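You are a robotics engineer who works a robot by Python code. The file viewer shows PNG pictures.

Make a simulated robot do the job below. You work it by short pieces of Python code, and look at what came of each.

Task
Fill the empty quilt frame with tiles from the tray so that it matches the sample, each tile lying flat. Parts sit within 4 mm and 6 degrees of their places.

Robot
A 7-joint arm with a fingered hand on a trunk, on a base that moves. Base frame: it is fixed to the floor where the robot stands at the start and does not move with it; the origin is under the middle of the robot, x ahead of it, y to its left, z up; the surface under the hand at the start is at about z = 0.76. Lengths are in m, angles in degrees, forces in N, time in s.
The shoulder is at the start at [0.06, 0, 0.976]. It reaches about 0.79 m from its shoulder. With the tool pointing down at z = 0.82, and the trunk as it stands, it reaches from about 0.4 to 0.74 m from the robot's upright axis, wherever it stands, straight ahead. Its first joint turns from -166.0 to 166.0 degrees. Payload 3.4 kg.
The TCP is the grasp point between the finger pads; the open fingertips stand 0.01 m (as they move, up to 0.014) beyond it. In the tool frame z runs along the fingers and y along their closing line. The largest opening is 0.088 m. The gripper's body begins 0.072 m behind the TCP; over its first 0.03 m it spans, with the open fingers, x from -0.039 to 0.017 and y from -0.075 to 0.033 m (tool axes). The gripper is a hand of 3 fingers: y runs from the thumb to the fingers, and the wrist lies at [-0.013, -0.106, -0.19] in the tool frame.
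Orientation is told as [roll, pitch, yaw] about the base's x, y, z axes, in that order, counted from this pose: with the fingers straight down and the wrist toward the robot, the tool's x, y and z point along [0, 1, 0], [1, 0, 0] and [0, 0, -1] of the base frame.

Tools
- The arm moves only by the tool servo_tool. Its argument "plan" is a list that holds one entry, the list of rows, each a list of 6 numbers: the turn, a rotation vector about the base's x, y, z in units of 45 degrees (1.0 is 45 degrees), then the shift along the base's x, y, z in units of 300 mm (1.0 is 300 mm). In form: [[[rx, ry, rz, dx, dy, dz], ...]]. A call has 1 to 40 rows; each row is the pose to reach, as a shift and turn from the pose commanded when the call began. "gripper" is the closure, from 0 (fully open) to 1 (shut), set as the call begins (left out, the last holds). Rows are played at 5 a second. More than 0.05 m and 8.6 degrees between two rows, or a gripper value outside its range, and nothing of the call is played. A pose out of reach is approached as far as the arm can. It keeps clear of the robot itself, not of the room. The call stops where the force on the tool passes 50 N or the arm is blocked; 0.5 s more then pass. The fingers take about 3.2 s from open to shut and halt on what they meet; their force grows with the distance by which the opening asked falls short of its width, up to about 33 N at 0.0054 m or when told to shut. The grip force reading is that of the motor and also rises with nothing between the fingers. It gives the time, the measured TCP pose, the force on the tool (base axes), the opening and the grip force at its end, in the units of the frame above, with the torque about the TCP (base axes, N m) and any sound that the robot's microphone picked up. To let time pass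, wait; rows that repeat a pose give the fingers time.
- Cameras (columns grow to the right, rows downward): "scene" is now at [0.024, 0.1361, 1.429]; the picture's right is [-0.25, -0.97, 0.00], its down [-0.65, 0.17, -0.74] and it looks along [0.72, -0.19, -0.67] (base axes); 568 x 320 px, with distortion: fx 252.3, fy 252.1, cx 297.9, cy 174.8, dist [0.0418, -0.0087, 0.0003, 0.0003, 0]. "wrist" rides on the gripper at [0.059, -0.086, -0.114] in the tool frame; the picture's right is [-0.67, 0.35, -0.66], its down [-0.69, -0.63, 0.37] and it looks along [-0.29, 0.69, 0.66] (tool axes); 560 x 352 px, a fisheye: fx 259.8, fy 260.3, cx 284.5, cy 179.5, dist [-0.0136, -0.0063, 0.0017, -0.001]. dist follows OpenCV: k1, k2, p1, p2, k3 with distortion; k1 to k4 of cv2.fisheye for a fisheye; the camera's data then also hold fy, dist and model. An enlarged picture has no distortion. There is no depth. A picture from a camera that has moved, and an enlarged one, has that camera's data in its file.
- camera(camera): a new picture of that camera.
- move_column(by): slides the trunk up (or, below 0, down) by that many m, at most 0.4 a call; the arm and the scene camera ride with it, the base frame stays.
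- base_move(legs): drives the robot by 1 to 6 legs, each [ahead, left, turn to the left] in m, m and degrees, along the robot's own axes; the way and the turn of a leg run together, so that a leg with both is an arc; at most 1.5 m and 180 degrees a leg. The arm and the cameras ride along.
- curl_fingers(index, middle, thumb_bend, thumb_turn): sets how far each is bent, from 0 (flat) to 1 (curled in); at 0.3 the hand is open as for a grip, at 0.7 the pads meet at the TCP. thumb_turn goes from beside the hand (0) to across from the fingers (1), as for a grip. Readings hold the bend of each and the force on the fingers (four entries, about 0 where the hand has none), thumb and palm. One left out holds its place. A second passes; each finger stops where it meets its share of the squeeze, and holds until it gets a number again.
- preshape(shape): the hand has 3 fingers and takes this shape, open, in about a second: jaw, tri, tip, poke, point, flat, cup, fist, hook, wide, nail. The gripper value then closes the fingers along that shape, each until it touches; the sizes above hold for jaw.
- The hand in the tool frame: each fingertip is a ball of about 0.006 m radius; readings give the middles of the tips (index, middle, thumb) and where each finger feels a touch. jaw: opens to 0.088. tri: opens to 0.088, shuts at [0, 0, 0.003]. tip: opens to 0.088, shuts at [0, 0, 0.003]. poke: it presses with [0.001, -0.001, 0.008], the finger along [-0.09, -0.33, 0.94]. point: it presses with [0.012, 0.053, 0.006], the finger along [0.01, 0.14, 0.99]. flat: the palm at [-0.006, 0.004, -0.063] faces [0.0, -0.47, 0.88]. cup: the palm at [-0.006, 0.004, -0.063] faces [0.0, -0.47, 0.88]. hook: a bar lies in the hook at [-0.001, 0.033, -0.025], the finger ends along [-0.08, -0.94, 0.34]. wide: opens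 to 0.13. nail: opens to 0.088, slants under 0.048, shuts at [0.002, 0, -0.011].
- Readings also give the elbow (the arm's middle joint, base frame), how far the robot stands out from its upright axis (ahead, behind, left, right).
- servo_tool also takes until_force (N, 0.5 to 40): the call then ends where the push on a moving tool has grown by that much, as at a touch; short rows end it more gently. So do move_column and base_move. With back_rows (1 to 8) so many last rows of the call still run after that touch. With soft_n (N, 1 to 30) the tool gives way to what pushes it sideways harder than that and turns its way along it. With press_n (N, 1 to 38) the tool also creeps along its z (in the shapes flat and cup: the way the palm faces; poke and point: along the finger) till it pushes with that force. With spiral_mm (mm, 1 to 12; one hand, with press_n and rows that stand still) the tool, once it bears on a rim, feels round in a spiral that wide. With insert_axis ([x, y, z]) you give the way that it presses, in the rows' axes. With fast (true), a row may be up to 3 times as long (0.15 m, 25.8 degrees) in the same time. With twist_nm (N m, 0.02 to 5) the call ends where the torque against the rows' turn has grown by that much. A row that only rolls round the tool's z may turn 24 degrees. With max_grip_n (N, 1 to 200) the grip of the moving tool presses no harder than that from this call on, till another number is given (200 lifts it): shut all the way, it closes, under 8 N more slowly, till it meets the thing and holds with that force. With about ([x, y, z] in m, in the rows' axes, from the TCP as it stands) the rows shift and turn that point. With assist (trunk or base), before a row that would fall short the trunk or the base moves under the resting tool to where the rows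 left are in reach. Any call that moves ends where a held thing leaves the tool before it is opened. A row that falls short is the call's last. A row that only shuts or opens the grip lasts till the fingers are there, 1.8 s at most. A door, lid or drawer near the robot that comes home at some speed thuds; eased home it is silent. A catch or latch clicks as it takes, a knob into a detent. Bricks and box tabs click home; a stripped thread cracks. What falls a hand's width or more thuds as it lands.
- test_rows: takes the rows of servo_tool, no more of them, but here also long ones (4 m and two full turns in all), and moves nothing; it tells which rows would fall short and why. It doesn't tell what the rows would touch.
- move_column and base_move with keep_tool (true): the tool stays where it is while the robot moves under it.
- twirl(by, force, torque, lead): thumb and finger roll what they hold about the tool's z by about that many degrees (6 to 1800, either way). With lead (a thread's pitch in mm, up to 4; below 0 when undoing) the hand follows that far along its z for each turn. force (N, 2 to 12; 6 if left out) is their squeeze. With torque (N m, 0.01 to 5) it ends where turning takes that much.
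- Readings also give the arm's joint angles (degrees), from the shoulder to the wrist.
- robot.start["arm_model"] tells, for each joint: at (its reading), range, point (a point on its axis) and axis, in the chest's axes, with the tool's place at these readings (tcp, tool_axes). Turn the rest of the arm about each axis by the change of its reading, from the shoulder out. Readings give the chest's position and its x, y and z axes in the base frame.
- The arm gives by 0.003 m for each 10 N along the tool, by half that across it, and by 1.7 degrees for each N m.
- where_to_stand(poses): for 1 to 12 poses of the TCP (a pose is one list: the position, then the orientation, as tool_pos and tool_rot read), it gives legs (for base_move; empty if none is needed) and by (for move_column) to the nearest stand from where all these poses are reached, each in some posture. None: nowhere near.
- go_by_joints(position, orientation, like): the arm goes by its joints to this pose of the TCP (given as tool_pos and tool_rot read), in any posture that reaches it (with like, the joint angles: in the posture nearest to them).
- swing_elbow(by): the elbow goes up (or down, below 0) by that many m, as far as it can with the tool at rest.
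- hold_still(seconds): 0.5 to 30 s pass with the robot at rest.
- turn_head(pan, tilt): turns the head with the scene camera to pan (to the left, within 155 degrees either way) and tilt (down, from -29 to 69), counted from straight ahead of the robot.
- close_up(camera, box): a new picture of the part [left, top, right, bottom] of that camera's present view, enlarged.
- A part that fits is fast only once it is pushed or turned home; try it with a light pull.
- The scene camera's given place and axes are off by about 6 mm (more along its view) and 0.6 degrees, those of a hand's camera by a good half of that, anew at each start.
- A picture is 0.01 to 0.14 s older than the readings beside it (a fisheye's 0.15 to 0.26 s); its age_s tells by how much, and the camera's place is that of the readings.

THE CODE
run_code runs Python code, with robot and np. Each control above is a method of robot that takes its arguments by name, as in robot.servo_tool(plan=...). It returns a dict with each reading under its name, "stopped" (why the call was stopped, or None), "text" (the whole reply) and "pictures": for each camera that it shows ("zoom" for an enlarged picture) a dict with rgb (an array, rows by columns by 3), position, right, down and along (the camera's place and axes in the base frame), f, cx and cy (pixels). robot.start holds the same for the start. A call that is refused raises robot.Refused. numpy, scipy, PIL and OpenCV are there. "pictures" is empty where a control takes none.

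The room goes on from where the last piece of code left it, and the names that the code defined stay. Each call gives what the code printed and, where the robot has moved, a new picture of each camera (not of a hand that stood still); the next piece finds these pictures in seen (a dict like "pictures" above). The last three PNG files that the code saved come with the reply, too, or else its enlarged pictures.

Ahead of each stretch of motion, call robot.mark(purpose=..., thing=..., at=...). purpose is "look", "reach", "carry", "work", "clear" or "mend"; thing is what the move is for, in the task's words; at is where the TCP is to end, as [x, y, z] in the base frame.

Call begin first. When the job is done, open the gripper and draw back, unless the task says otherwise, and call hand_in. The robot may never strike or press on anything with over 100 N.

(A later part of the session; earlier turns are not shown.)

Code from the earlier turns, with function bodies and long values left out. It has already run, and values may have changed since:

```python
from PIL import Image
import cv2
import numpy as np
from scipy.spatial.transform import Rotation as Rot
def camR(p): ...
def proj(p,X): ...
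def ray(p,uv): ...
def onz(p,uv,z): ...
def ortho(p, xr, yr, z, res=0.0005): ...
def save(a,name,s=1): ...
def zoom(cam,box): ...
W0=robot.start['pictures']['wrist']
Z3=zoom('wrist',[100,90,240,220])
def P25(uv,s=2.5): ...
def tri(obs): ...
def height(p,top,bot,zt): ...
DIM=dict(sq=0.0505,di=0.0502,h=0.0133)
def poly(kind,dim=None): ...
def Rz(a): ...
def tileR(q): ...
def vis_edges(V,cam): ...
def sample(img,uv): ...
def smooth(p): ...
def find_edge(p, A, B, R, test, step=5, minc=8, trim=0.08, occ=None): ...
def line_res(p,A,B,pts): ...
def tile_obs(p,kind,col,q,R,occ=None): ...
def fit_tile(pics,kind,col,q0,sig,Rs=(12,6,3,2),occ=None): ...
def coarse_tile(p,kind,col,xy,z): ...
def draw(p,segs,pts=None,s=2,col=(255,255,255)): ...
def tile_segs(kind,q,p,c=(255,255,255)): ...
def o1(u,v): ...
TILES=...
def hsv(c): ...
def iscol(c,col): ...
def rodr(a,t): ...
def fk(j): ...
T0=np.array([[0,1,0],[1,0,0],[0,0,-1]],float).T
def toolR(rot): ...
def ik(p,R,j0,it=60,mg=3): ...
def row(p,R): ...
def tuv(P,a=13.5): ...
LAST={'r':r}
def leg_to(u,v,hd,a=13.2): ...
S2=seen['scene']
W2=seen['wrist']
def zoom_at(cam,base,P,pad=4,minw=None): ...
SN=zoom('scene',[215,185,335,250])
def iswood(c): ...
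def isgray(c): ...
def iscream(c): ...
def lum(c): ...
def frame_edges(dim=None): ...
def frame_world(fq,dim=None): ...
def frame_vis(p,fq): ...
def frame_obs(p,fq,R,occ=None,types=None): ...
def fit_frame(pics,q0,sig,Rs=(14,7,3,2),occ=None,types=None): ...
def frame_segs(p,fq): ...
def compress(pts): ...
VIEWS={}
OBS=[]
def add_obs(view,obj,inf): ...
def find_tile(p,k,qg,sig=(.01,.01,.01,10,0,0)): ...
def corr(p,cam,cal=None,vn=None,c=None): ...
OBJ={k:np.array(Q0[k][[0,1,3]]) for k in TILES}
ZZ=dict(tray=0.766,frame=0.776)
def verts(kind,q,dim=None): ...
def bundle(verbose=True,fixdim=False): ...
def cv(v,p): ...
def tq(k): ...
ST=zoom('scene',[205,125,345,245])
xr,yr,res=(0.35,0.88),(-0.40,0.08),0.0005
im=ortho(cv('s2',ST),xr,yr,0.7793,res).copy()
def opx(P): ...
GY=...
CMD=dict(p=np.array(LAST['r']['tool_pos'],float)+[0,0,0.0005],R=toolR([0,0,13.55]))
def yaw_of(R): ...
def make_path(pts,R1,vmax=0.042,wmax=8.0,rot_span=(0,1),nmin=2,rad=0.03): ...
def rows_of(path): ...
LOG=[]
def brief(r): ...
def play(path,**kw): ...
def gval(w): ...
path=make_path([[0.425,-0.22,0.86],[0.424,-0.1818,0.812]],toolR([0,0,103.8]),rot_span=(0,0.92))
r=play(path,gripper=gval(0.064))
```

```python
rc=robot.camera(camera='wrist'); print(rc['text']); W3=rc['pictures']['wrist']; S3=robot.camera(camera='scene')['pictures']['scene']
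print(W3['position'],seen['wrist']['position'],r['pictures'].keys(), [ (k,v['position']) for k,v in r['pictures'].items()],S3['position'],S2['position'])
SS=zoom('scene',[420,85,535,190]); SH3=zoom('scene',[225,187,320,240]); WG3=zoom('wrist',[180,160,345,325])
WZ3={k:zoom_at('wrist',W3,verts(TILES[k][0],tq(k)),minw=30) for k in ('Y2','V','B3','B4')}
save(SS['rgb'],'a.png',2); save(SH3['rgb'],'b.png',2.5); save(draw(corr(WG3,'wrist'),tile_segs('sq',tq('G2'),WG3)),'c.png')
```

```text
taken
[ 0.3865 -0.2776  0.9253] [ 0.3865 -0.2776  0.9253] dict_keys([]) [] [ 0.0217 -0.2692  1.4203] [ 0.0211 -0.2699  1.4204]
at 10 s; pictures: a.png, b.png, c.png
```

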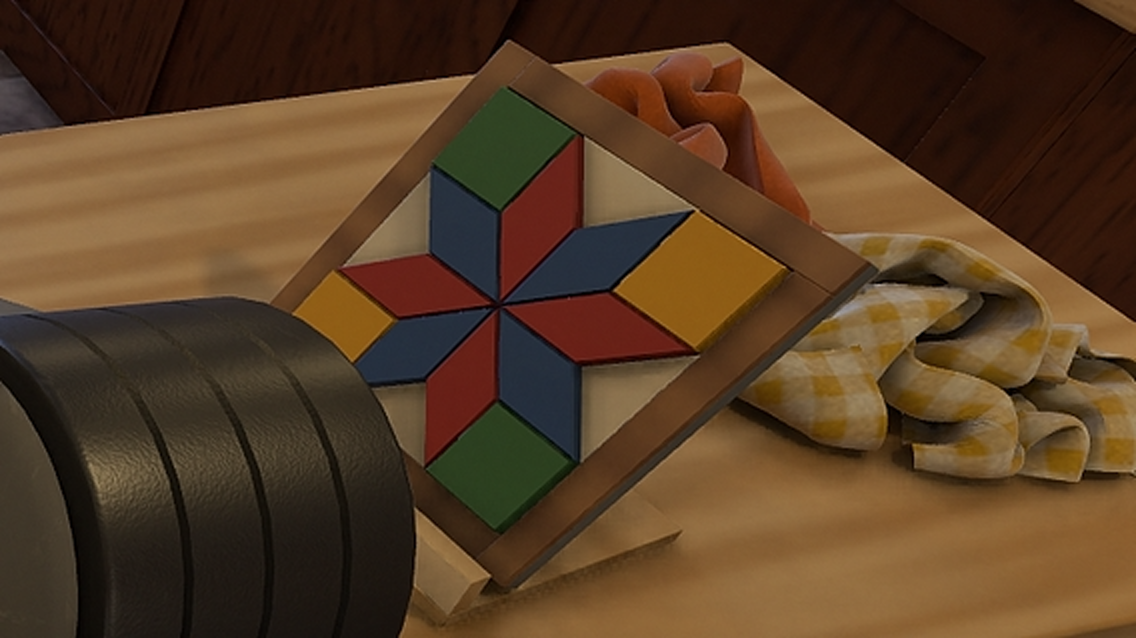

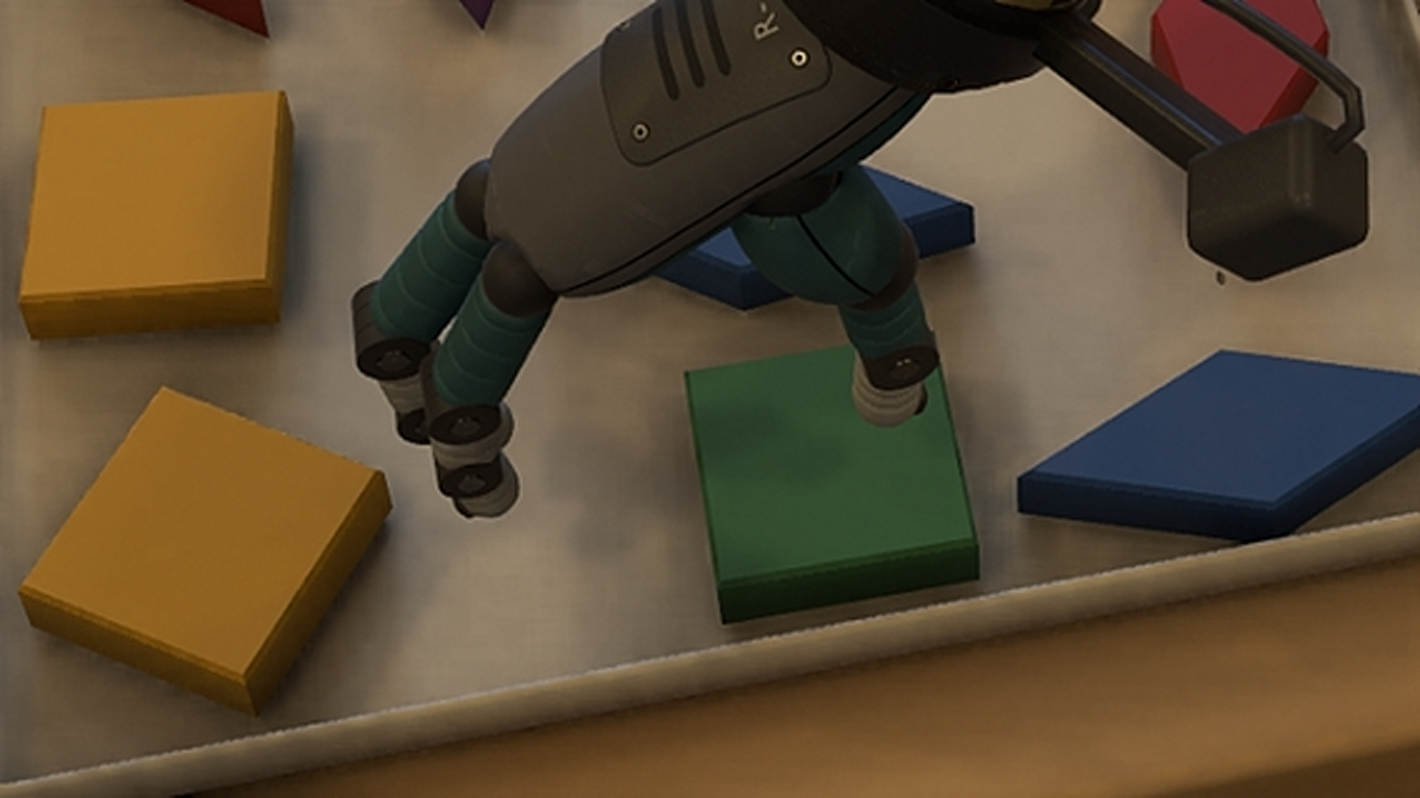

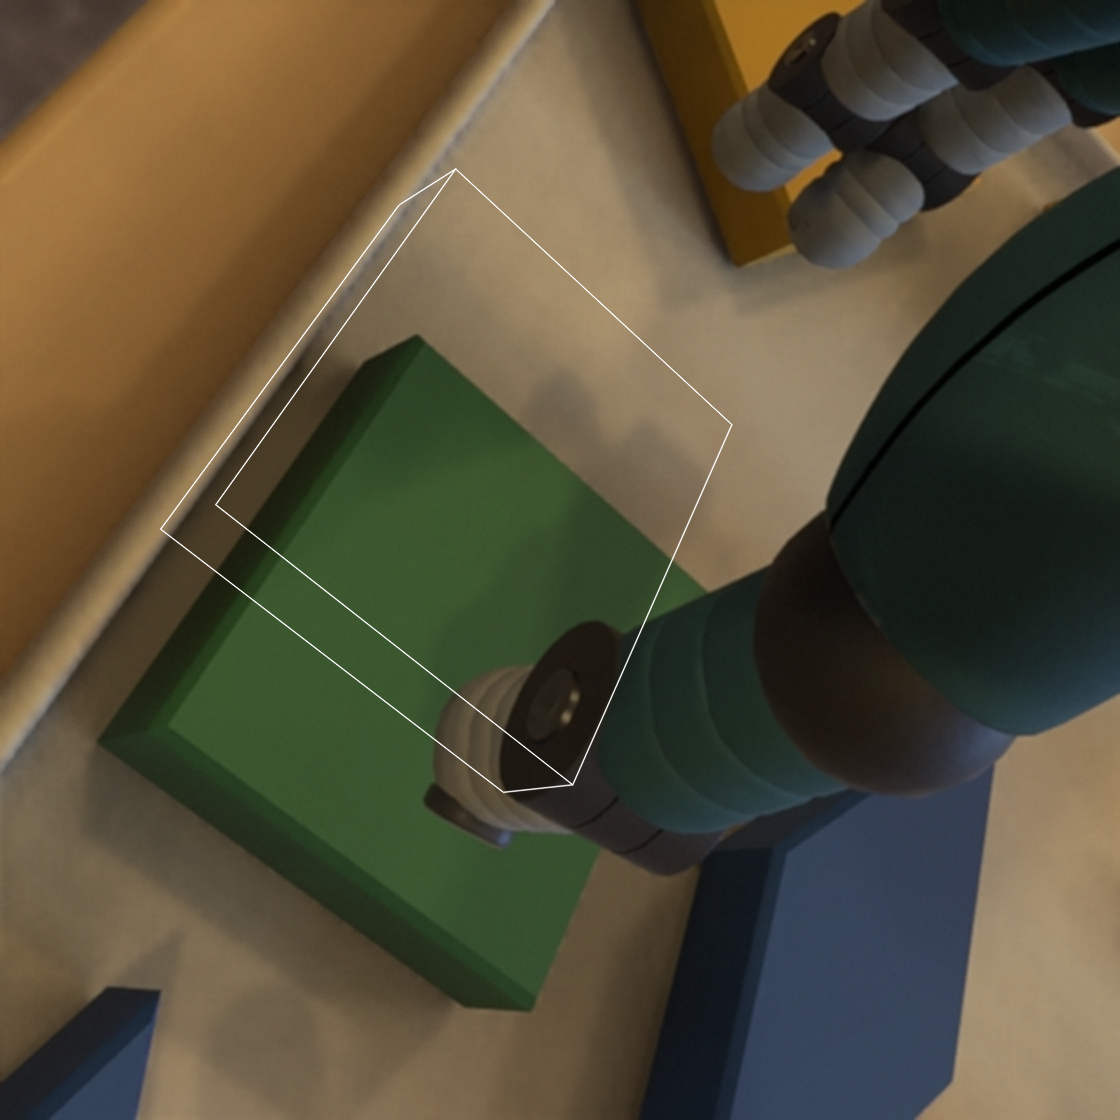

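```python
TC=np.array([0.059,-0.086,-0.114])
def hand_caps(tips):
    i,m,t=[np.array(x) for x in tips]
    return [(t,t+[0,-0.001,-0.016],0.0085),(t+[0,-0.001,-0.016],np.array([0,-0.012+0.68*t[1],-0.04]),0.0095),(np.array([0,-0.012+0.68*t[1],-0.04]),np.array([-0.002,-0.03,-0.075]),0.016),
            (i,i+[0.001,0.01,-0.03],0.009),(m,m+[-0.003,0.012,-0.03],0.009),(i+[0.001,0.01,-0.03],np.array([0,0.02,-0.07]),0.014),(m+[-0.003,0.012,-0.03],np.array([-0.015,0.02,-0.07]),0.014),
            (np.array([-0.005,0.015,-0.075]),np.array([-0.01,-0.06,-0.12]),0.03)]
def occ_caps(p,caps):
    S=np.vstack([np.c_[np.linspace(a,b,10),np.full(10,r_)] for a,b,r_ in caps]); D=S[:,:3]-p['position']
    def f(uv):
        d=ray(p,uv); t=d@D.T; return (((D**2).sum(1)[None]-t**2<S[:,3][None]**2)&(t>0)).any(1)
    return f
def hand_world(pos,R,tips): return [(pos+R@a,pos+R@b,r_) for a,b,r_ in hand_caps(tips)]
r3=LAST['r']; caps=hand_world(np.array(r3['tool_pos']),toolR(r3['tool_rot']),r3['fingertips'])
p=corr(WG3,'wrist'); c=onz(p,P25([(420,340),(530,1005)],2),ZZ['tray']+0.0137).mean(0); q=tq('G2'); q[:2]=c[:2]
q,inf=fit_tile([p],'sq','green',q,[.01,.01,.01,10,0,0],occ=lambda p:occ_caps(p,caps)); print(q,inf['n'],inf['rms'])
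im=draw(p,tile_segs('sq',q,p),np.vstack([o[-1] for o in inf['obs'][0][1]]))
g=np.stack(np.meshgrid(np.arange(0,560,6),np.arange(0,560,6)),-1).reshape(-1,2)
for w in g[occ_caps(p,caps)(g)]: im[2*w[1]:2*w[1]+2,2*w[0]:2*w[0]+2]=(255,0,0)
for t in r3['fingertips']:
    X=np.array(r3['tool_pos'])+toolR(r3['tool_rot'])@t; u=proj(p,X)[0]*2+0.5; cv2.circle(im,(int(u[0]),int(u[1])),int(2*0.006*p['f']/((X-p['position'])@p['along'])),(255,255,0),1)
save(im,'a.png')
zc=zoom('wrist',[183,245,243,305]); save(np.clip(zc['rgb']*1.8,0,255),'b.png',2)
for k in ('Y1','Y2','G2'):
    qq,i2=fit_tile([cv('s2',dict(SH3,position=S2['position'],right=S2['right'],down=S2['down'],along=S2['along']))],'sq',TILES[k][1],q if k=='G2' else tq(k),[.01,.01,0,10,0,0]); print(k,qq,tq(k),i2['rms'])
```

```text
[ 0.4378 -0.1987  0.7627 13.1985  0.      0.    ] 90 0.23690940578804962
Y1 [ 0.4974 -0.0635  0.7655  6.5289  0.      0.    ] [ 0.4974 -0.0631  0.7655  6.5962  0.      0.    ] 0.24090403279512934
Y2 [ 0.4167 -0.0885  0.7655 68.4164  0.      0.    ] [ 0.4167 -0.0882  0.7655 68.3774  0.      0.    ] 0.20175093025013505
G2 [ 0.4369 -0.1989  0.7627 13.0596  0.      0.    ] [ 0.425  -0.1816  0.7655 13.7767  0.      0.    ] 0.10317005872156894
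at 10 s; pictures: a.png, b.png
```

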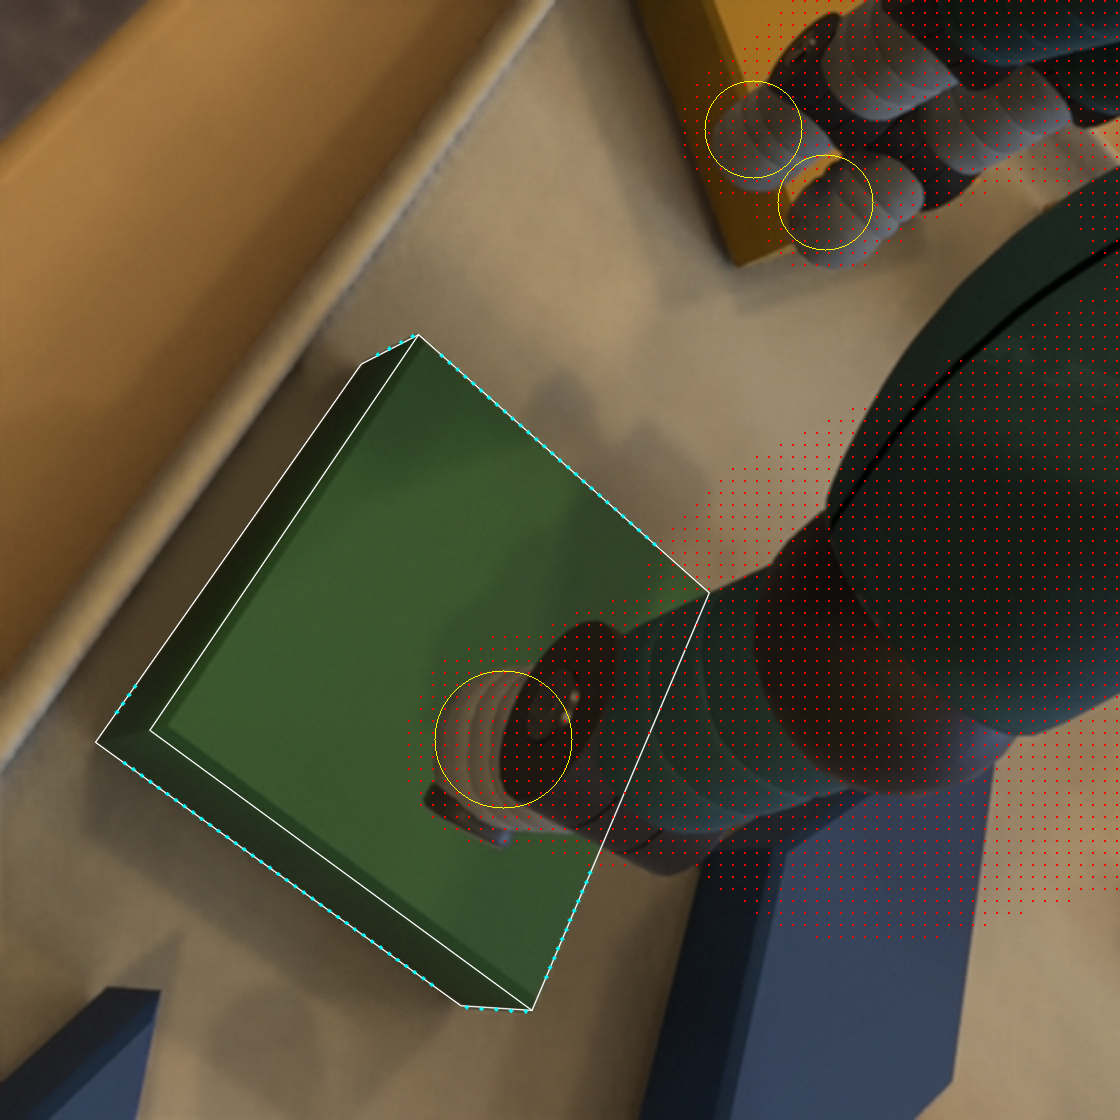

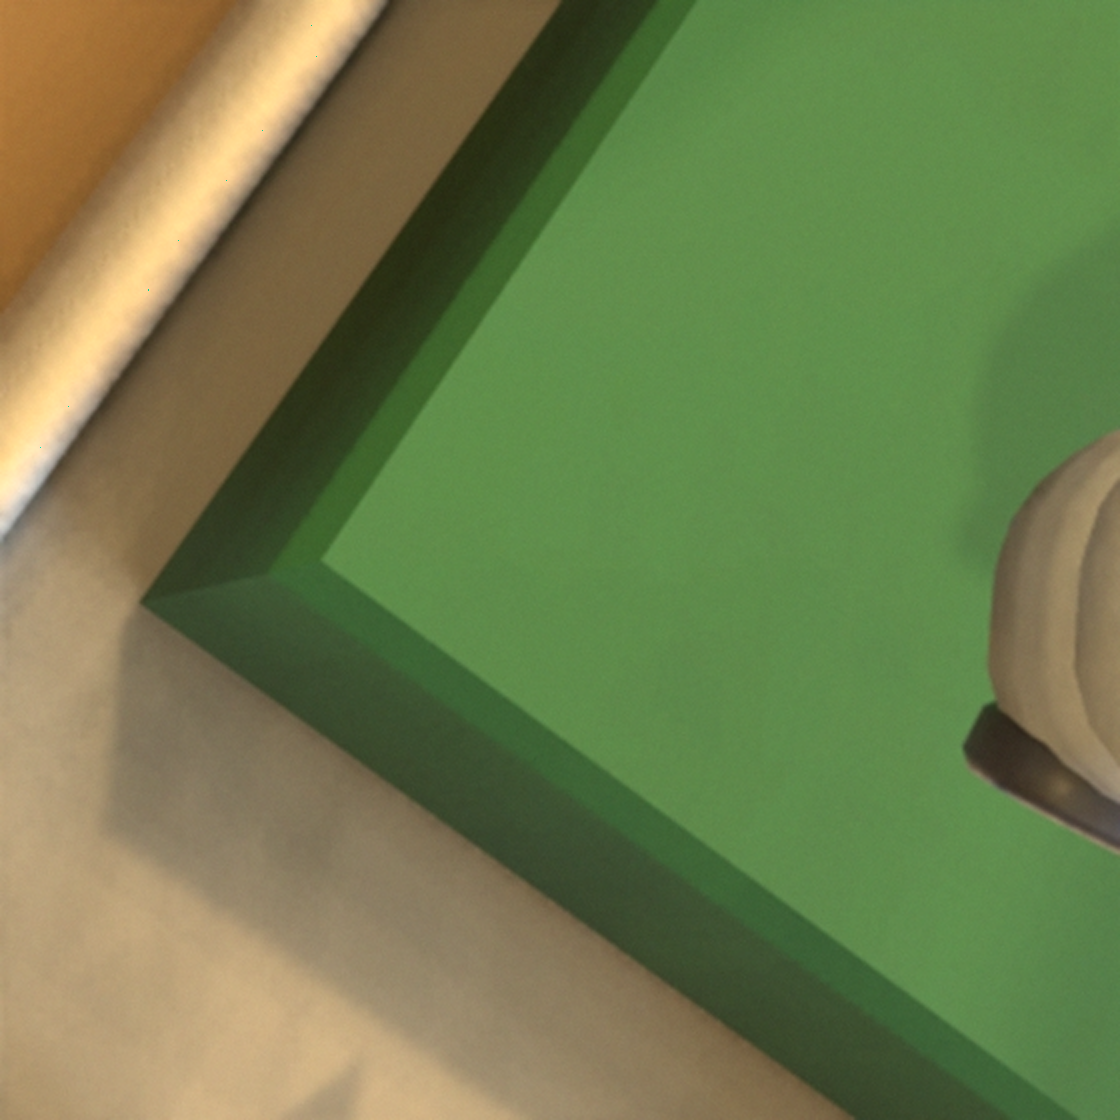

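```python
DIM.pop('hs',None); DIM['ci']=0.0013; DIM['ch']=0.0013
def verts(kind,q,dim=None):
    dim=dim or DIM; P=poly(kind,dim); rin=dim['sq']/2 if kind=='sq' else dim['di']*0.35355
    V=np.vstack([np.c_[P,np.full(4,dim['h'])],np.c_[P,np.zeros(4)],np.c_[P*(1-dim['ci']/rin),np.full(4,dim['h']+dim['ch'])]])
    return V@tileR(q).T+np.array(q[:3])
def vis_edges(V,cam):
    front=[]; ch=[]
    for i in range(4):
        j=(i+1)%4; d=cam-(V[i]+V[j])/2; d/=np.linalg.norm(d)
        n1=np.cross(V[j]-V[i],V[i]-V[i+4]); n2=np.cross(V[j]-V[i],V[i+8]-V[i]); front.append(n1@d/np.linalg.norm(n1)); ch.append(n2@d/np.linalg.norm(n2))
    E=[]
    for i in range(4):
        j=(i+1)%4
        if front[i]>0:
            E.append((i+4,j+4,'sil'))
            if front[i]>0.1: E.append((i,j,'in'))
        elif ch[i]>0: E.append((i,j,'sil'))
        if ch[i]<=0: E.append((i+8,j+8,'sil'))
        elif ch[i]>0.5: E.append((i+8,j+8,'top'))
        if front[i]>0 and front[i-1]<=0: E.append((i,i+4,'sil'))
        if front[i]<=0 and front[i-1]>0: E.append((i+4,i,'sil'))
    return E
def iscol(c,col):
    H,S,V=hsv(c)
    if col=='red': return ((H>330)|(H<12))&(S>0.42)
    if col=='blue': return (H>170)&(H<245)&(S>0.2)
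    if col=='green': return (H>60)&(H<170)&(S>0.22)
    if col=='yellow': return (H>28)&(H<50)&(S>0.66)
    if col=='pink': return ((H>330)|(H<13))&(S>0.3)
    if col=='purple': return (H>260)&(H<335)&(S>0.25)
def tile_obs(p,kind,col,q,R,occ=None):
    V=verts(kind,q); O=[]; ppm=p['f']/((np.array(q[:3])-p['position'])@p['along'])/1000
    for i,j,ty in vis_edges(V,p['position']):
        if ty=='sil': pts=find_edge(p,V[i],V[j],R,lambda ci,co:iscol(ci,col)&~iscol(co,col),occ=occ,minc=6)
        elif R<=3 and ppm>3.5: pts=find_edge(p,V[i],V[j],min(R,2.5),(lambda ci,co:iscol(ci,col)&iscol(co,col)&(lum(ci)>lum(co))),occ=occ,minc=4)
        else: continue
        if len(pts): O.append((i,j,pts))
    return O
def mask_init(p,kind,col,q,occ=None,rng=0.03):
    # shift of the tile that best overlays its colour, on the plane of its top
    res=0.001; xr=(q[0]-0.055-rng,q[0]+0.055+rng); yr=(q[1]-0.055-rng,q[1]+0.055+rng); z=q[2]+DIM['h']
    xs=np.arange(xr[1],xr[0],-res); ys=np.arange(yr[1],yr[0],-res); Y,X=np.meshgrid(ys,xs); uv=proj(p,np.c_[X.ravel(),Y.ravel(),np.full(X.size,z)]); H,W=p['rgb'].shape[:2]
    ok=(uv[:,0]>0)&(uv[:,0]<W-1)&(uv[:,1]>0)&(uv[:,1]<H-1)
    if occ: ok&=~occ(p)(uv)
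    M=((2*iscol(sample(smooth(p),uv),col)-1)*ok).reshape(X.shape).astype(np.float32)
    S=onz(p,proj(p,verts(kind,q)),z); T=np.zeros((111,111),np.uint8); cv2.fillConvexPoly(T,cv2.convexHull(np.round(np.c_[55-(S[:,1]-q[1])/res,55-(S[:,0]-q[0])/res]).astype(np.int32)),1)
    T=(2.0*T-cv2.dilate(T,np.ones((5,5)))).astype(np.float32); C=cv2.matchTemplate(M,T,cv2.TM_CCORR); i,j=np.unravel_index(C.argmax(),C.shape)
    q=np.array(q,float); q[0]=xs[i+55]; q[1]=ys[j+55]; return q
TILES['G2b']=TILES['G2']; OBJ['G2b']=np.array([0.4365,-0.2,13.1])
VIEWS['w3']=dict(cam='wrist',c=np.array(r3['tool_pos']),caps=caps,sig=[.001,.001,.001,.25,.25,.25]); VIEWS['s3']=dict(cam='scene',c=S3['position'])
PAIRS=list({(o[0],id(o[1]),o[2]):o[:3] for o in OBS}.values())
PAIRS+=[('w3',WG3,'G2b')]+[('w3',z,k) for k,z in WZ3.items()]+[('s3',SH3,k) for k in ('Y1','Y2','G2b','B4')]
def measure_pair(v,p,k,init=False,quiet=True):
    pc=cv(v,p); cp=VIEWS[v].get('caps'); oc=(lambda _:occ_caps(corr(p,'wrist'),cp)) if cp else None
    if k[0]=='F': q,inf=fit_frame([pc],np.r_[OBJ[k][:2],ZZ['frame'],OBJ[k][2]],[.005,.005,.005,2],occ=oc)
    else:
        kind,col,_=TILES[k.split('@')[0]]; q=tq(k)
        if init: q=mask_init(pc,kind,col,q,oc,0.012)
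        q,inf=fit_tile([pc],kind,col,q,[.005,.005,.003,3,0,0],occ=oc)
    inf['obs']=[(p,O) for _,O in inf['obs']]
    if not quiet: print(v,k,q[:4],inf['n'],round(inf['rms'],2))
    if inf['rms']<1 and inf['n']>20: add_obs(v,k,inf)
OBS.clear()
for v,p,k in PAIRS: measure_pair(v,p,k,init=(v=='w3'),quiet=v not in('w3','s3'))
bundle()
def cam_in_tool(p,r):
    Rt=toolR(r['tool_rot']); return Rt.T@(p['position']-np.array(r['tool_pos'])),Rot.from_matrix(Rt.T@camR(p).T).as_rotvec()*180/np.pi
print(cam_in_tool(W0,robot.start),cam_in_tool(W3,r3),cam_in_tool(W2,dict(tool_pos=[0.4105,-0.5583,1.0069],tool_rot=[0.1,-0.1,13.5])))
print([proj(corr(WG3,'wrist'),np.array(r3['tool_pos'])+toolR(r3['tool_rot'])@t)[0]*2+.5 for t in r3['fingertips']])
```

```text
w3 G2b [ 0.4375 -0.1991  0.7632 13.2259] 281 0.92
w3 Y2 [ 0.42   -0.078   0.7577 68.2039] 148 0.67
w3 V [ 0.6013 -0.1075  0.7639 14.8232] 239 0.89
w3 B3 [ 0.5031 -0.1829  0.7635 89.1985] 138 0.16
w3 B4 [  0.452   -0.2923   0.7656 105.6805] 65 0.04
s3 Y1 [ 0.4971 -0.0634  0.7651  6.5217] 62 0.24
s3 Y2 [ 0.4171 -0.088   0.7641 68.3663] 66 0.2
s3 G2b [ 0.436  -0.2001  0.7639 13.0398] 28 0.09
s3 B4 [  0.4475  -0.2918   0.7634 105.7084] 57 0.2
median |r| px 0.12273350097422586
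c:scene [-0.0016 -0.0019  0.002   0.2589  0.0306 -0.1543  0.0021] +- [0.0016 0.0017 0.0026 0.0744 0.1404 0.1413 0.0016]
c:wrist [-0.002  -0.0012 -0.0029 -0.0776 -0.2148  0.2068 -0.0001] +- [0.0015 0.0011 0.0016 0.1263 0.0966 0.1271 0.0006]
v:s0 [-0.      0.0013 -0.0008 -0.0379 -0.0056 -0.0351] +- [0.0011 0.0012 0.0007 0.0742 0.0729 0.1134]
v:s2 [ 0.0008 -0.0003  0.0006  0.0041  0.0256  0.0181] +- [0.001  0.001  0.0007 0.0728 0.0732 0.1128]
v:w0 [-0.0009  0.0011  0.0009 -0.1112 -0.039  -0.1558] +- [0.0011 0.0012 0.0006 0.0815 0.0813 0.1156]
v:w2 [ 0.0012 -0.0006 -0.0023  0.091   0.1141 -0.0166] +- [0.0011 0.0012 0.0006 0.0791 0.0795 0.1154]
v:w3 [-0.0005 -0.0004  0.0014  0.0679  0.1772  0.1168] +- [0.0009 0.001  0.0007 0.0914 0.0846 0.117 ]
v:s3 [-0.     -0.0007  0.0002  0.0211 -0.0333  0.0306] +- [0.0011 0.0011 0.0008 0.0827 0.0843 0.1155]
o:F [ 0.7006 -0.4603 13.1944] +- [0.0017 0.0015 0.1617]
z [0.7644 0.7754] +- [0.0024 0.0024]
{'sq': 51.33, 'di': 50.99, 'h': 13.47, 'fi': 89.5, 'ap': 52.63, 'rh': 7.78, 'fo': 108.38, 'hy': 89.05, 'ci': 0.98, 'ch': 1.52} [0.1738 0.1735 0.0536 0.3087 0.1833 0.0759 0.3731 0.307  0.0205 0.0256]
(array([ 0.0596, -0.0851, -0.1129]), array([-41.6636,  46.8581, 130.9164])) (array([ 0.0595, -0.0854, -0.1131]), array([-41.7199,  47.0042, 130.9554])) (array([ 0.0598, -0.0865, -0.1164]), array([-41.7568,  46.9801, 130.6285]))
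[array([764.2965, 143.5132]), array([836.2826, 215.6962]), array([522.397 , 750.7696])]
at 10 s; pictures: none, as the robot has not moved
```

```python
def circ(pts):
    pts=np.array(pts,float); A=np.c_[2*pts,np.ones(len(pts))]; s=np.linalg.lstsq(A,(pts**2).sum(1),rcond=None)[0]; return s[:2],np.sqrt(s[2]+s[0]**2+s[1]**2)
WT3=zoom('wrist',[272,158,332,218]); WH3=zoom('wrist',[225,252,285,312])
save(np.hstack([np.clip(WT3['rgb']*1.5,0,255),np.clip(WH3['rgb']*1.5,0,255)]),'a.png',1.5)
save(np.clip(SH3['rgb'][110:220,130:390]*1.8,0,255),'b.png',6)
```

```text
at 10 s; pictures: a.png, b.png
```

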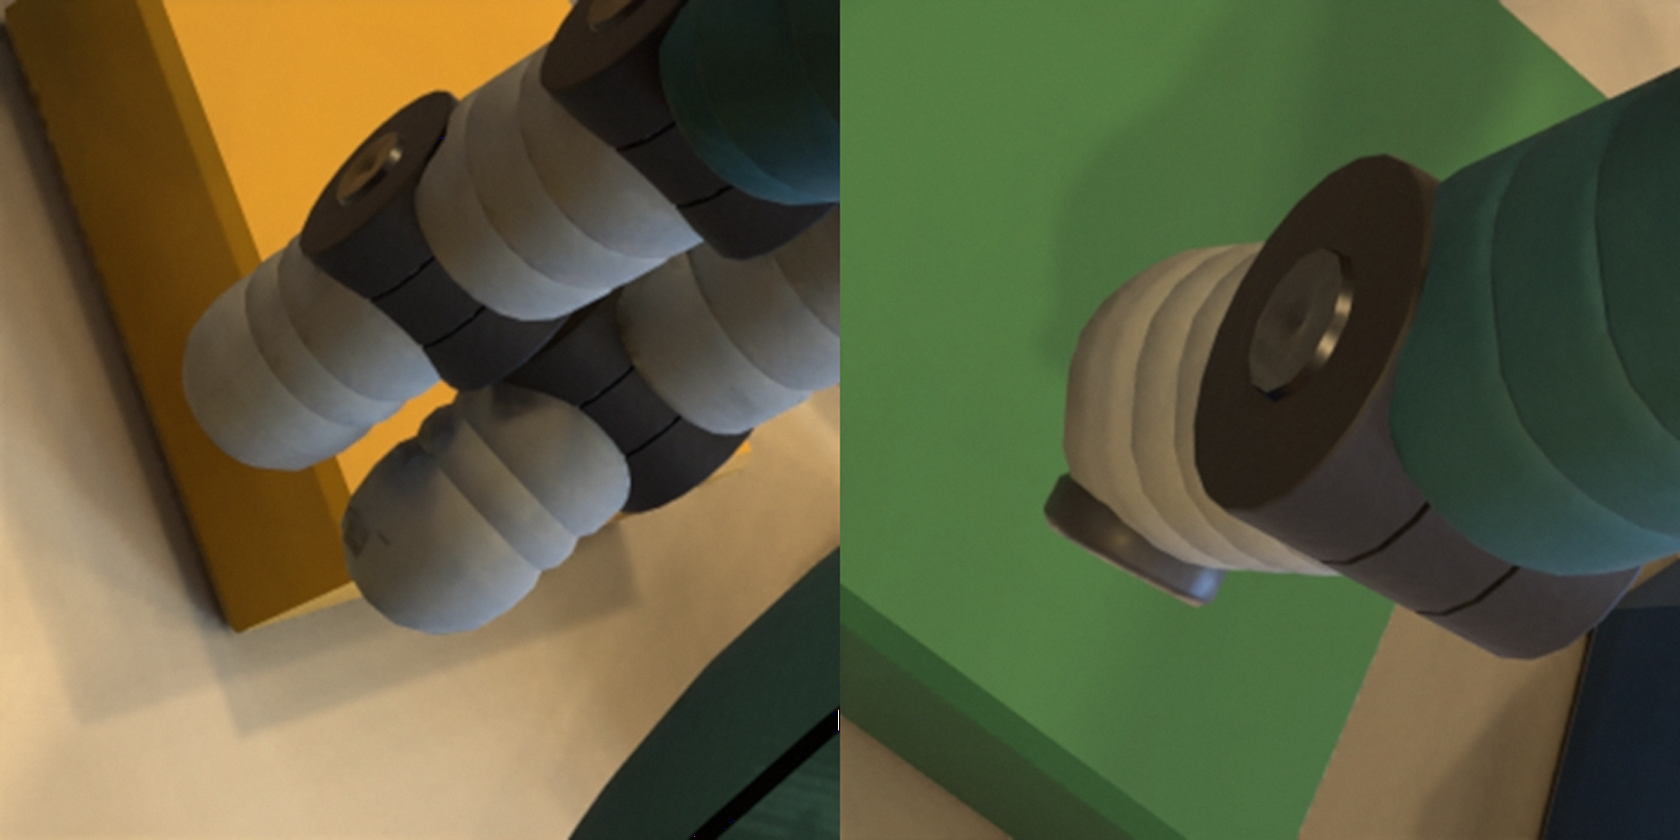

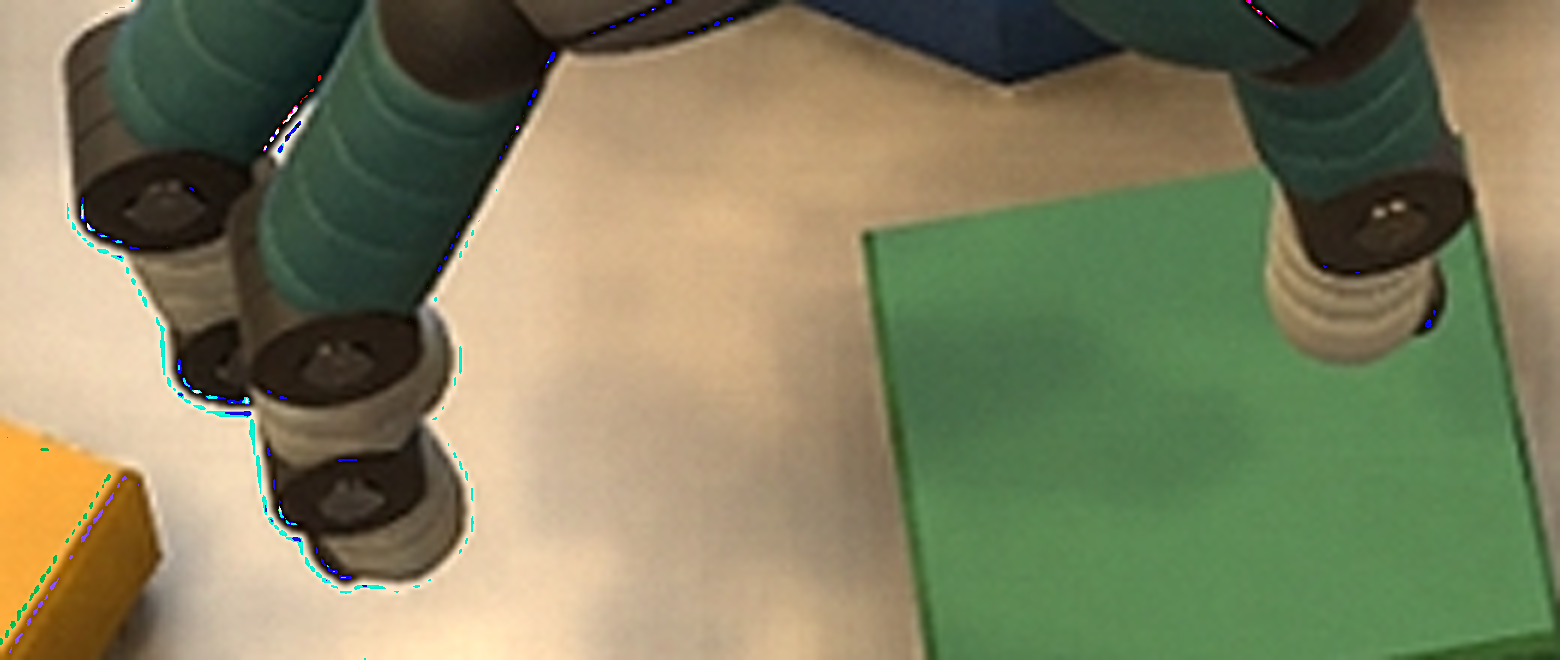

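```python
def save(a,name,s=1):
    a=np.ascontiguousarray(np.clip(a,0,255).astype(np.uint8))
    if s!=1: a=cv2.resize(a,None,fx=s,fy=s,interpolation=cv2.INTER_CUBIC)
    Image.fromarray(a).save(name)
ci,ri=circ(P25([(196,325),(183,375),(196,422),(245,465),(296,471),(330,458)],1.5))
cm,rm=circ(P25([(352,490),(342,535),(360,590),(405,626),(455,633),(500,616)],1.5))
ct,rt=circ(P25(np.array([(1115,288),(1080,335),(1064,410),(1072,470),(1120,530)])-[840,0],1.5))
si,_=circ(P25([(467,510),(450,556),(400,581),(360,572)],6)+[130,110]); st,_=circ(P25([(1268,295),(1290,340),(1345,366),(1400,346),(1428,300)],6)+[130,110])
Xi=tri([(cv('w3',WT3),ci),(cv('s3',SH3),si)]); Xt=tri([(cv('w3',WH3),ct),(cv('s3',SH3),st)]); print(Xi,Xt,np.linalg.norm(Xi[0]-Xt[0]),'heights',Xi[0][2]-ZZ['tray'],Xt[0][2]-ZZ['tray'])
pw=cv('w3',WT3); print('radii',ri/pw['f']*((Xi[0]-pw['position'])@pw['along']),rt/WH3['f']*((Xt[0]-pw['position'])@pw['along']))
RC=Rot.from_rotvec(np.radians([-41.71,46.95,130.83])).as_matrix(); TC=np.array([0.0593,-0.0858,-0.114])
def tool_pic(p,pos=None,R=None):
    pos=CMD['p'] if pos is None else pos; R=CMD['R'] if R is None else R
    q=dict(p); M=R@RC; q.update(position=pos+R@TC,right=M[:,0],down=M[:,1],along=M[:,2]); return q
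pt=corr(tool_pic(WT3,np.zeros(3),np.eye(3)),'wrist')
for X,t in ((Xi[0],r3['fingertips'][0]),(Xt[0],r3['fingertips'][2])): print('tip in tool',pt['position']+camR(pt).T@(camR(pw)@(X-pw['position'])),t)
p=corr(tool_pic(WG3),'wrist'); caps=hand_world(CMD['p'],CMD['R'],r3['fingertips'])
for sg in ([.01,.01,.01,10,0,0],[.01,.01,.01,10,2,2]):
    q,inf=fit_tile([p],'sq','green',tq('G2b'),sg,occ=lambda p:occ_caps(p,caps)); print(q,inf['n'],inf['rms'])
for k in ('Y2','V','B3'):
    q2,inf=fit_tile([corr(tool_pic(WZ3[k]),'wrist')],TILES[k][0],TILES[k][1],tq(k),[.01,.01,.01,10,0,0],occ=lambda p:occ_caps(p,caps)); print(k,q2,inf['n'],inf['rms'])
```

```text
(array([ 0.4101, -0.145 ,  0.8073]), [np.float64(0.00023560644934321874), np.float64(0.00023560644934311328)]) (array([ 0.4337, -0.2183,  0.8071]), [np.float64(0.000402134579171591), np.float64(0.0004021345791716654)]) 0.07710064572452112 heights 0.0429277674205214 0.04272662450864717
radii 0.005716965341328975 0.007203432694701899
tip in tool [0.0049 0.0386 0.0047] [0.005, 0.0381, 0.0037]
tip in tool [-0.0007 -0.0383  0.0053] [-0.0003, -0.0387, 0.0032]
[ 0.435  -0.2003  0.7643 13.3431  0.      0.    ] 284 0.45215687635613583
[ 0.4352 -0.2     0.7639 13.359   0.7246 -0.2046] 284 0.2228048711881655
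Y2 [ 0.4168 -0.0834  0.7635 68.3283  0.      0.    ] 170 0.7565701614597343
V [ 0.6004 -0.1068  0.7639 14.7416  0.      0.    ] 227 0.7741422706961056
B3 [ 0.5018 -0.184   0.7629 89.122   0.      0.    ] 268 0.6205859787600226
at 10 s; pictures: none, as the robot has not moved
```

```python
Rg=toolR([0,0,103.35]); g=np.array([0.435,-0.2002,0.780])-Rg@[-0.001,0,0]
robot.mark(purpose='reach',thing='green square tile',at=g.tolist())
r=play(make_path([g+[0,0,0.024],g],Rg,vmax=0.014,rad=0.005),gripper=gval(0.059))
def stay(n=1): return [(CMD['p'].copy(),CMD['R'].copy())]*n
r=play(stay(1),gripper=1.0,max_grip_n=8); print(r['text'])
```

```text
t 11.9 stop None pos [ 0.4346 -0.2005  0.7779] rot [-0.1, 0.3, 103.7] | cmd [ 0.434  -0.2004  0.78  ] 103.35
  F [-0.7, -0.3, 0.3] w 0.0573 grip 0.1 ff [0.1, 0.0, 0.0, 0.0, 0.2, 0.0] tips [[0.005, 0.0339, 0.003], [-0.0088, 0.0357, 0.0025], [-0.0006, -0.0371, 0.0023]] j [13.4, 31.7, 16.6, 108.7, 39.8, 47.6, -118.5] elbow [0.2558, -0.3884, 1.1794]
t 13.1 stop None pos [ 0.4348 -0.2004  0.778 ] rot [-0.2, 0.4, 103.7] | cmd [ 0.434  -0.2004  0.78  ] 103.35
  F [0.1, 0.2, -0.8] w 0.0467 grip 8.1 ff [4.8, 2.6, 0.0, 0.1, 7.3, 0.1] tips [[0.0051, 0.0295, 0.0036], [-0.0099, 0.0297, 0.0037], [-0.0002, -0.0305, 0.004]] j [13.4, 31.7, 16.6, 108.6, 39.7, 47.5, -118.4] elbow [0.2558, -0.3884, 1.1794]
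time: 13.1
tool_pos: [0.4348, -0.2004, 0.778]
tool_rot: [-0.2, 0.4, 103.7]
ft_force: [0.1, 0.2, -0.8]
mean force: [-0.14, 0.02, -0.03]
ft_torque: [0.04, -0.01, -0.01]
gripper_width: 0.0467
grasp_force: 8.1
shape: jaw
bend: [0.48, 0.48, 0.49, 1.0]
finger forces: [4.8, 2.6, 0.0, 0.1, 7.3, 0.1]
fingertips: [[0.0051, 0.0295, 0.0036], [-0.0099, 0.0297, 0.0037], [-0.0002, -0.0305, 0.004]]
touch: [[0.0049, 0.0261, 0.0034], [-0.0094, 0.0255, 0.0028], [0.0003, -0.0249, 0.0031]]
joint angles: [13.4, 31.7, 16.6, 108.6, 39.7, 47.5, -118.4]
elbow: [0.2558, -0.3884, 1.1794]
joints allow a turn about the tool's z of: [50.0, -140.0]
trunk travel left (down, up): [-0.449, 0.141]
robot x, y, heading: [0.0303, -0.4144, 13.6]
stands out: [0.503, 0.246, 0.26, 0.257]
chest position: [0.0338, -0.4119, 0.9758]
chest axes: [[0.9723, 0.2338, 0.0001], [-0.2338, 0.9723, -0.0005], [-0.0003, 0.0005, 1.0]]
head pan, tilt: [-12.0, 47.9]
at 13 s; pictures: scene, wrist
```

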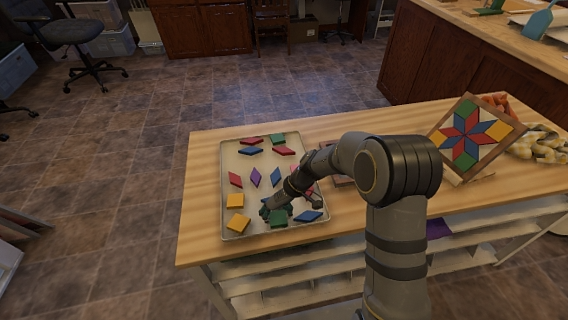

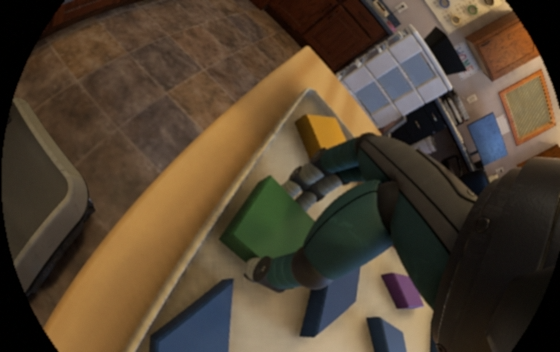

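```python
WB=dict(W3)
def wzoom(P,minw=30,pad=4):
    return zoom_at('wrist',corr(tool_pic(WB),'wrist'),P,pad=pad,minw=minw)
def tp(z): return corr(tool_pic(z),'wrist')
def now_occ():
    cp=hand_world(CMD['p'],CMD['R'],LAST['r']['fingertips']); return lambda p:occ_caps(p,cp)
def allpts(inf,i=0):
    L=[o[-1] for o in inf['obs'][i][1]]; return np.vstack(L) if L else None
def to_tool(q): return (CMD['R'].T@(np.array(q[:3])-CMD['p']),CMD['R'].T@tileR(q))
def q_of(pos,R):
    zt=R[:,2]; ax=np.cross([0,0,1],zt); s=np.linalg.norm(ax); rv=ax/max(s,1e-12)*np.arcsin(s); Ry=Rot.from_rotvec(rv).as_matrix().T@R
    return np.r_[pos,np.degrees(np.arctan2(Ry[1,0],Ry[0,0])),np.degrees(rv[:2])]
def from_tool(h): return q_of(CMD['p']+CMD['R']@h[0],CMD['R']@h[1])
def look_tile(k,qg,sig=(.005,.005,.003,5,1,1),init=False,name='a.png',gain=1.4):
    kind,col,_=TILES[k]; z=wzoom(verts(kind,qg),pad=8); p=tp(z); oc=now_occ()
    if init:
        q1=mask_init(tp(robot.camera(camera='wrist')['pictures']['wrist']),kind,col,qg,oc)
        if np.hypot(*(q1-qg)[:2])>0.004: print('shifted by',(q1-qg)[:2]); z=wzoom(verts(kind,q1),pad=8); p=tp(z)
        qg=q1
    s0=np.array(sig,float); s0[4:]=0; s0[2]=min(s0[2],0.001)
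    q,inf=fit_tile([p],kind,col,qg,s0,Rs=(20,10,6),occ=oc); q0=q.copy(); q0[2]=qg[2]
    q,inf=fit_tile([p],kind,col,q,sig,Rs=(6,4,3,2),occ=oc)
    print(k,q,'n',inf['n'],'rms',round(inf['rms'],2),'edges',len(inf['obs'][0][1]),'f',z['f'],'in tool',to_tool(q)[0]*1000)
    if name: save(draw(dict(p,rgb=np.clip(p['rgb']*gain,0,255).astype(np.uint8)),tile_segs(kind,q,p),allpts(inf)),name)
    LAST['z']=z
    return q
q=look_tile('G2',np.array([0.435,-0.2002,0.7641,13.35,0.7,-0.2])); HELD=to_tool(q)
print(q_of(np.zeros(3),toolR(LAST['r']['tool_rot'])@HELD[1]))
def fkw(r):
    x,R,_,_=fk(r['joint angles']); C=np.array(r['chest axes']).T; return np.array([0.0335,-0.4121,0.9758])+C@x,Rot.from_matrix(C@R@T0.T).as_euler('xyz',degrees=True)
for l in LOG: print(l[0],fkw(l[2]))
save(zoom('scene',[230,187,325,240])['rgb']*1.4,'b.png',2.5)
```

```text
G2 [ 0.4361 -0.1993  0.765  11.8363  1.0024  0.0532] n 218 rms 0.27 edges 8 f 1012.4 in tool [-2.2459  0.6598 14.9505]
[ 0.      0.      0.     12.1894  0.6608 -0.2297]
[ 0.424  -0.1818  0.812 ] (array([ 0.4239, -0.1828,  0.8117]), array([ -0.0695,   0.2945, 103.5906]))
[ 0.434  -0.2004  0.78  ] (array([ 0.4338, -0.2009,  0.7793]), array([ -0.079 ,   0.1716, 103.6047]))
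[ 0.434  -0.2004  0.78  ] (array([ 0.4348, -0.2011,  0.7795]), array([ -0.2007,   0.2826, 103.5313]))
at 13 s; pictures: a.png, b.png
```

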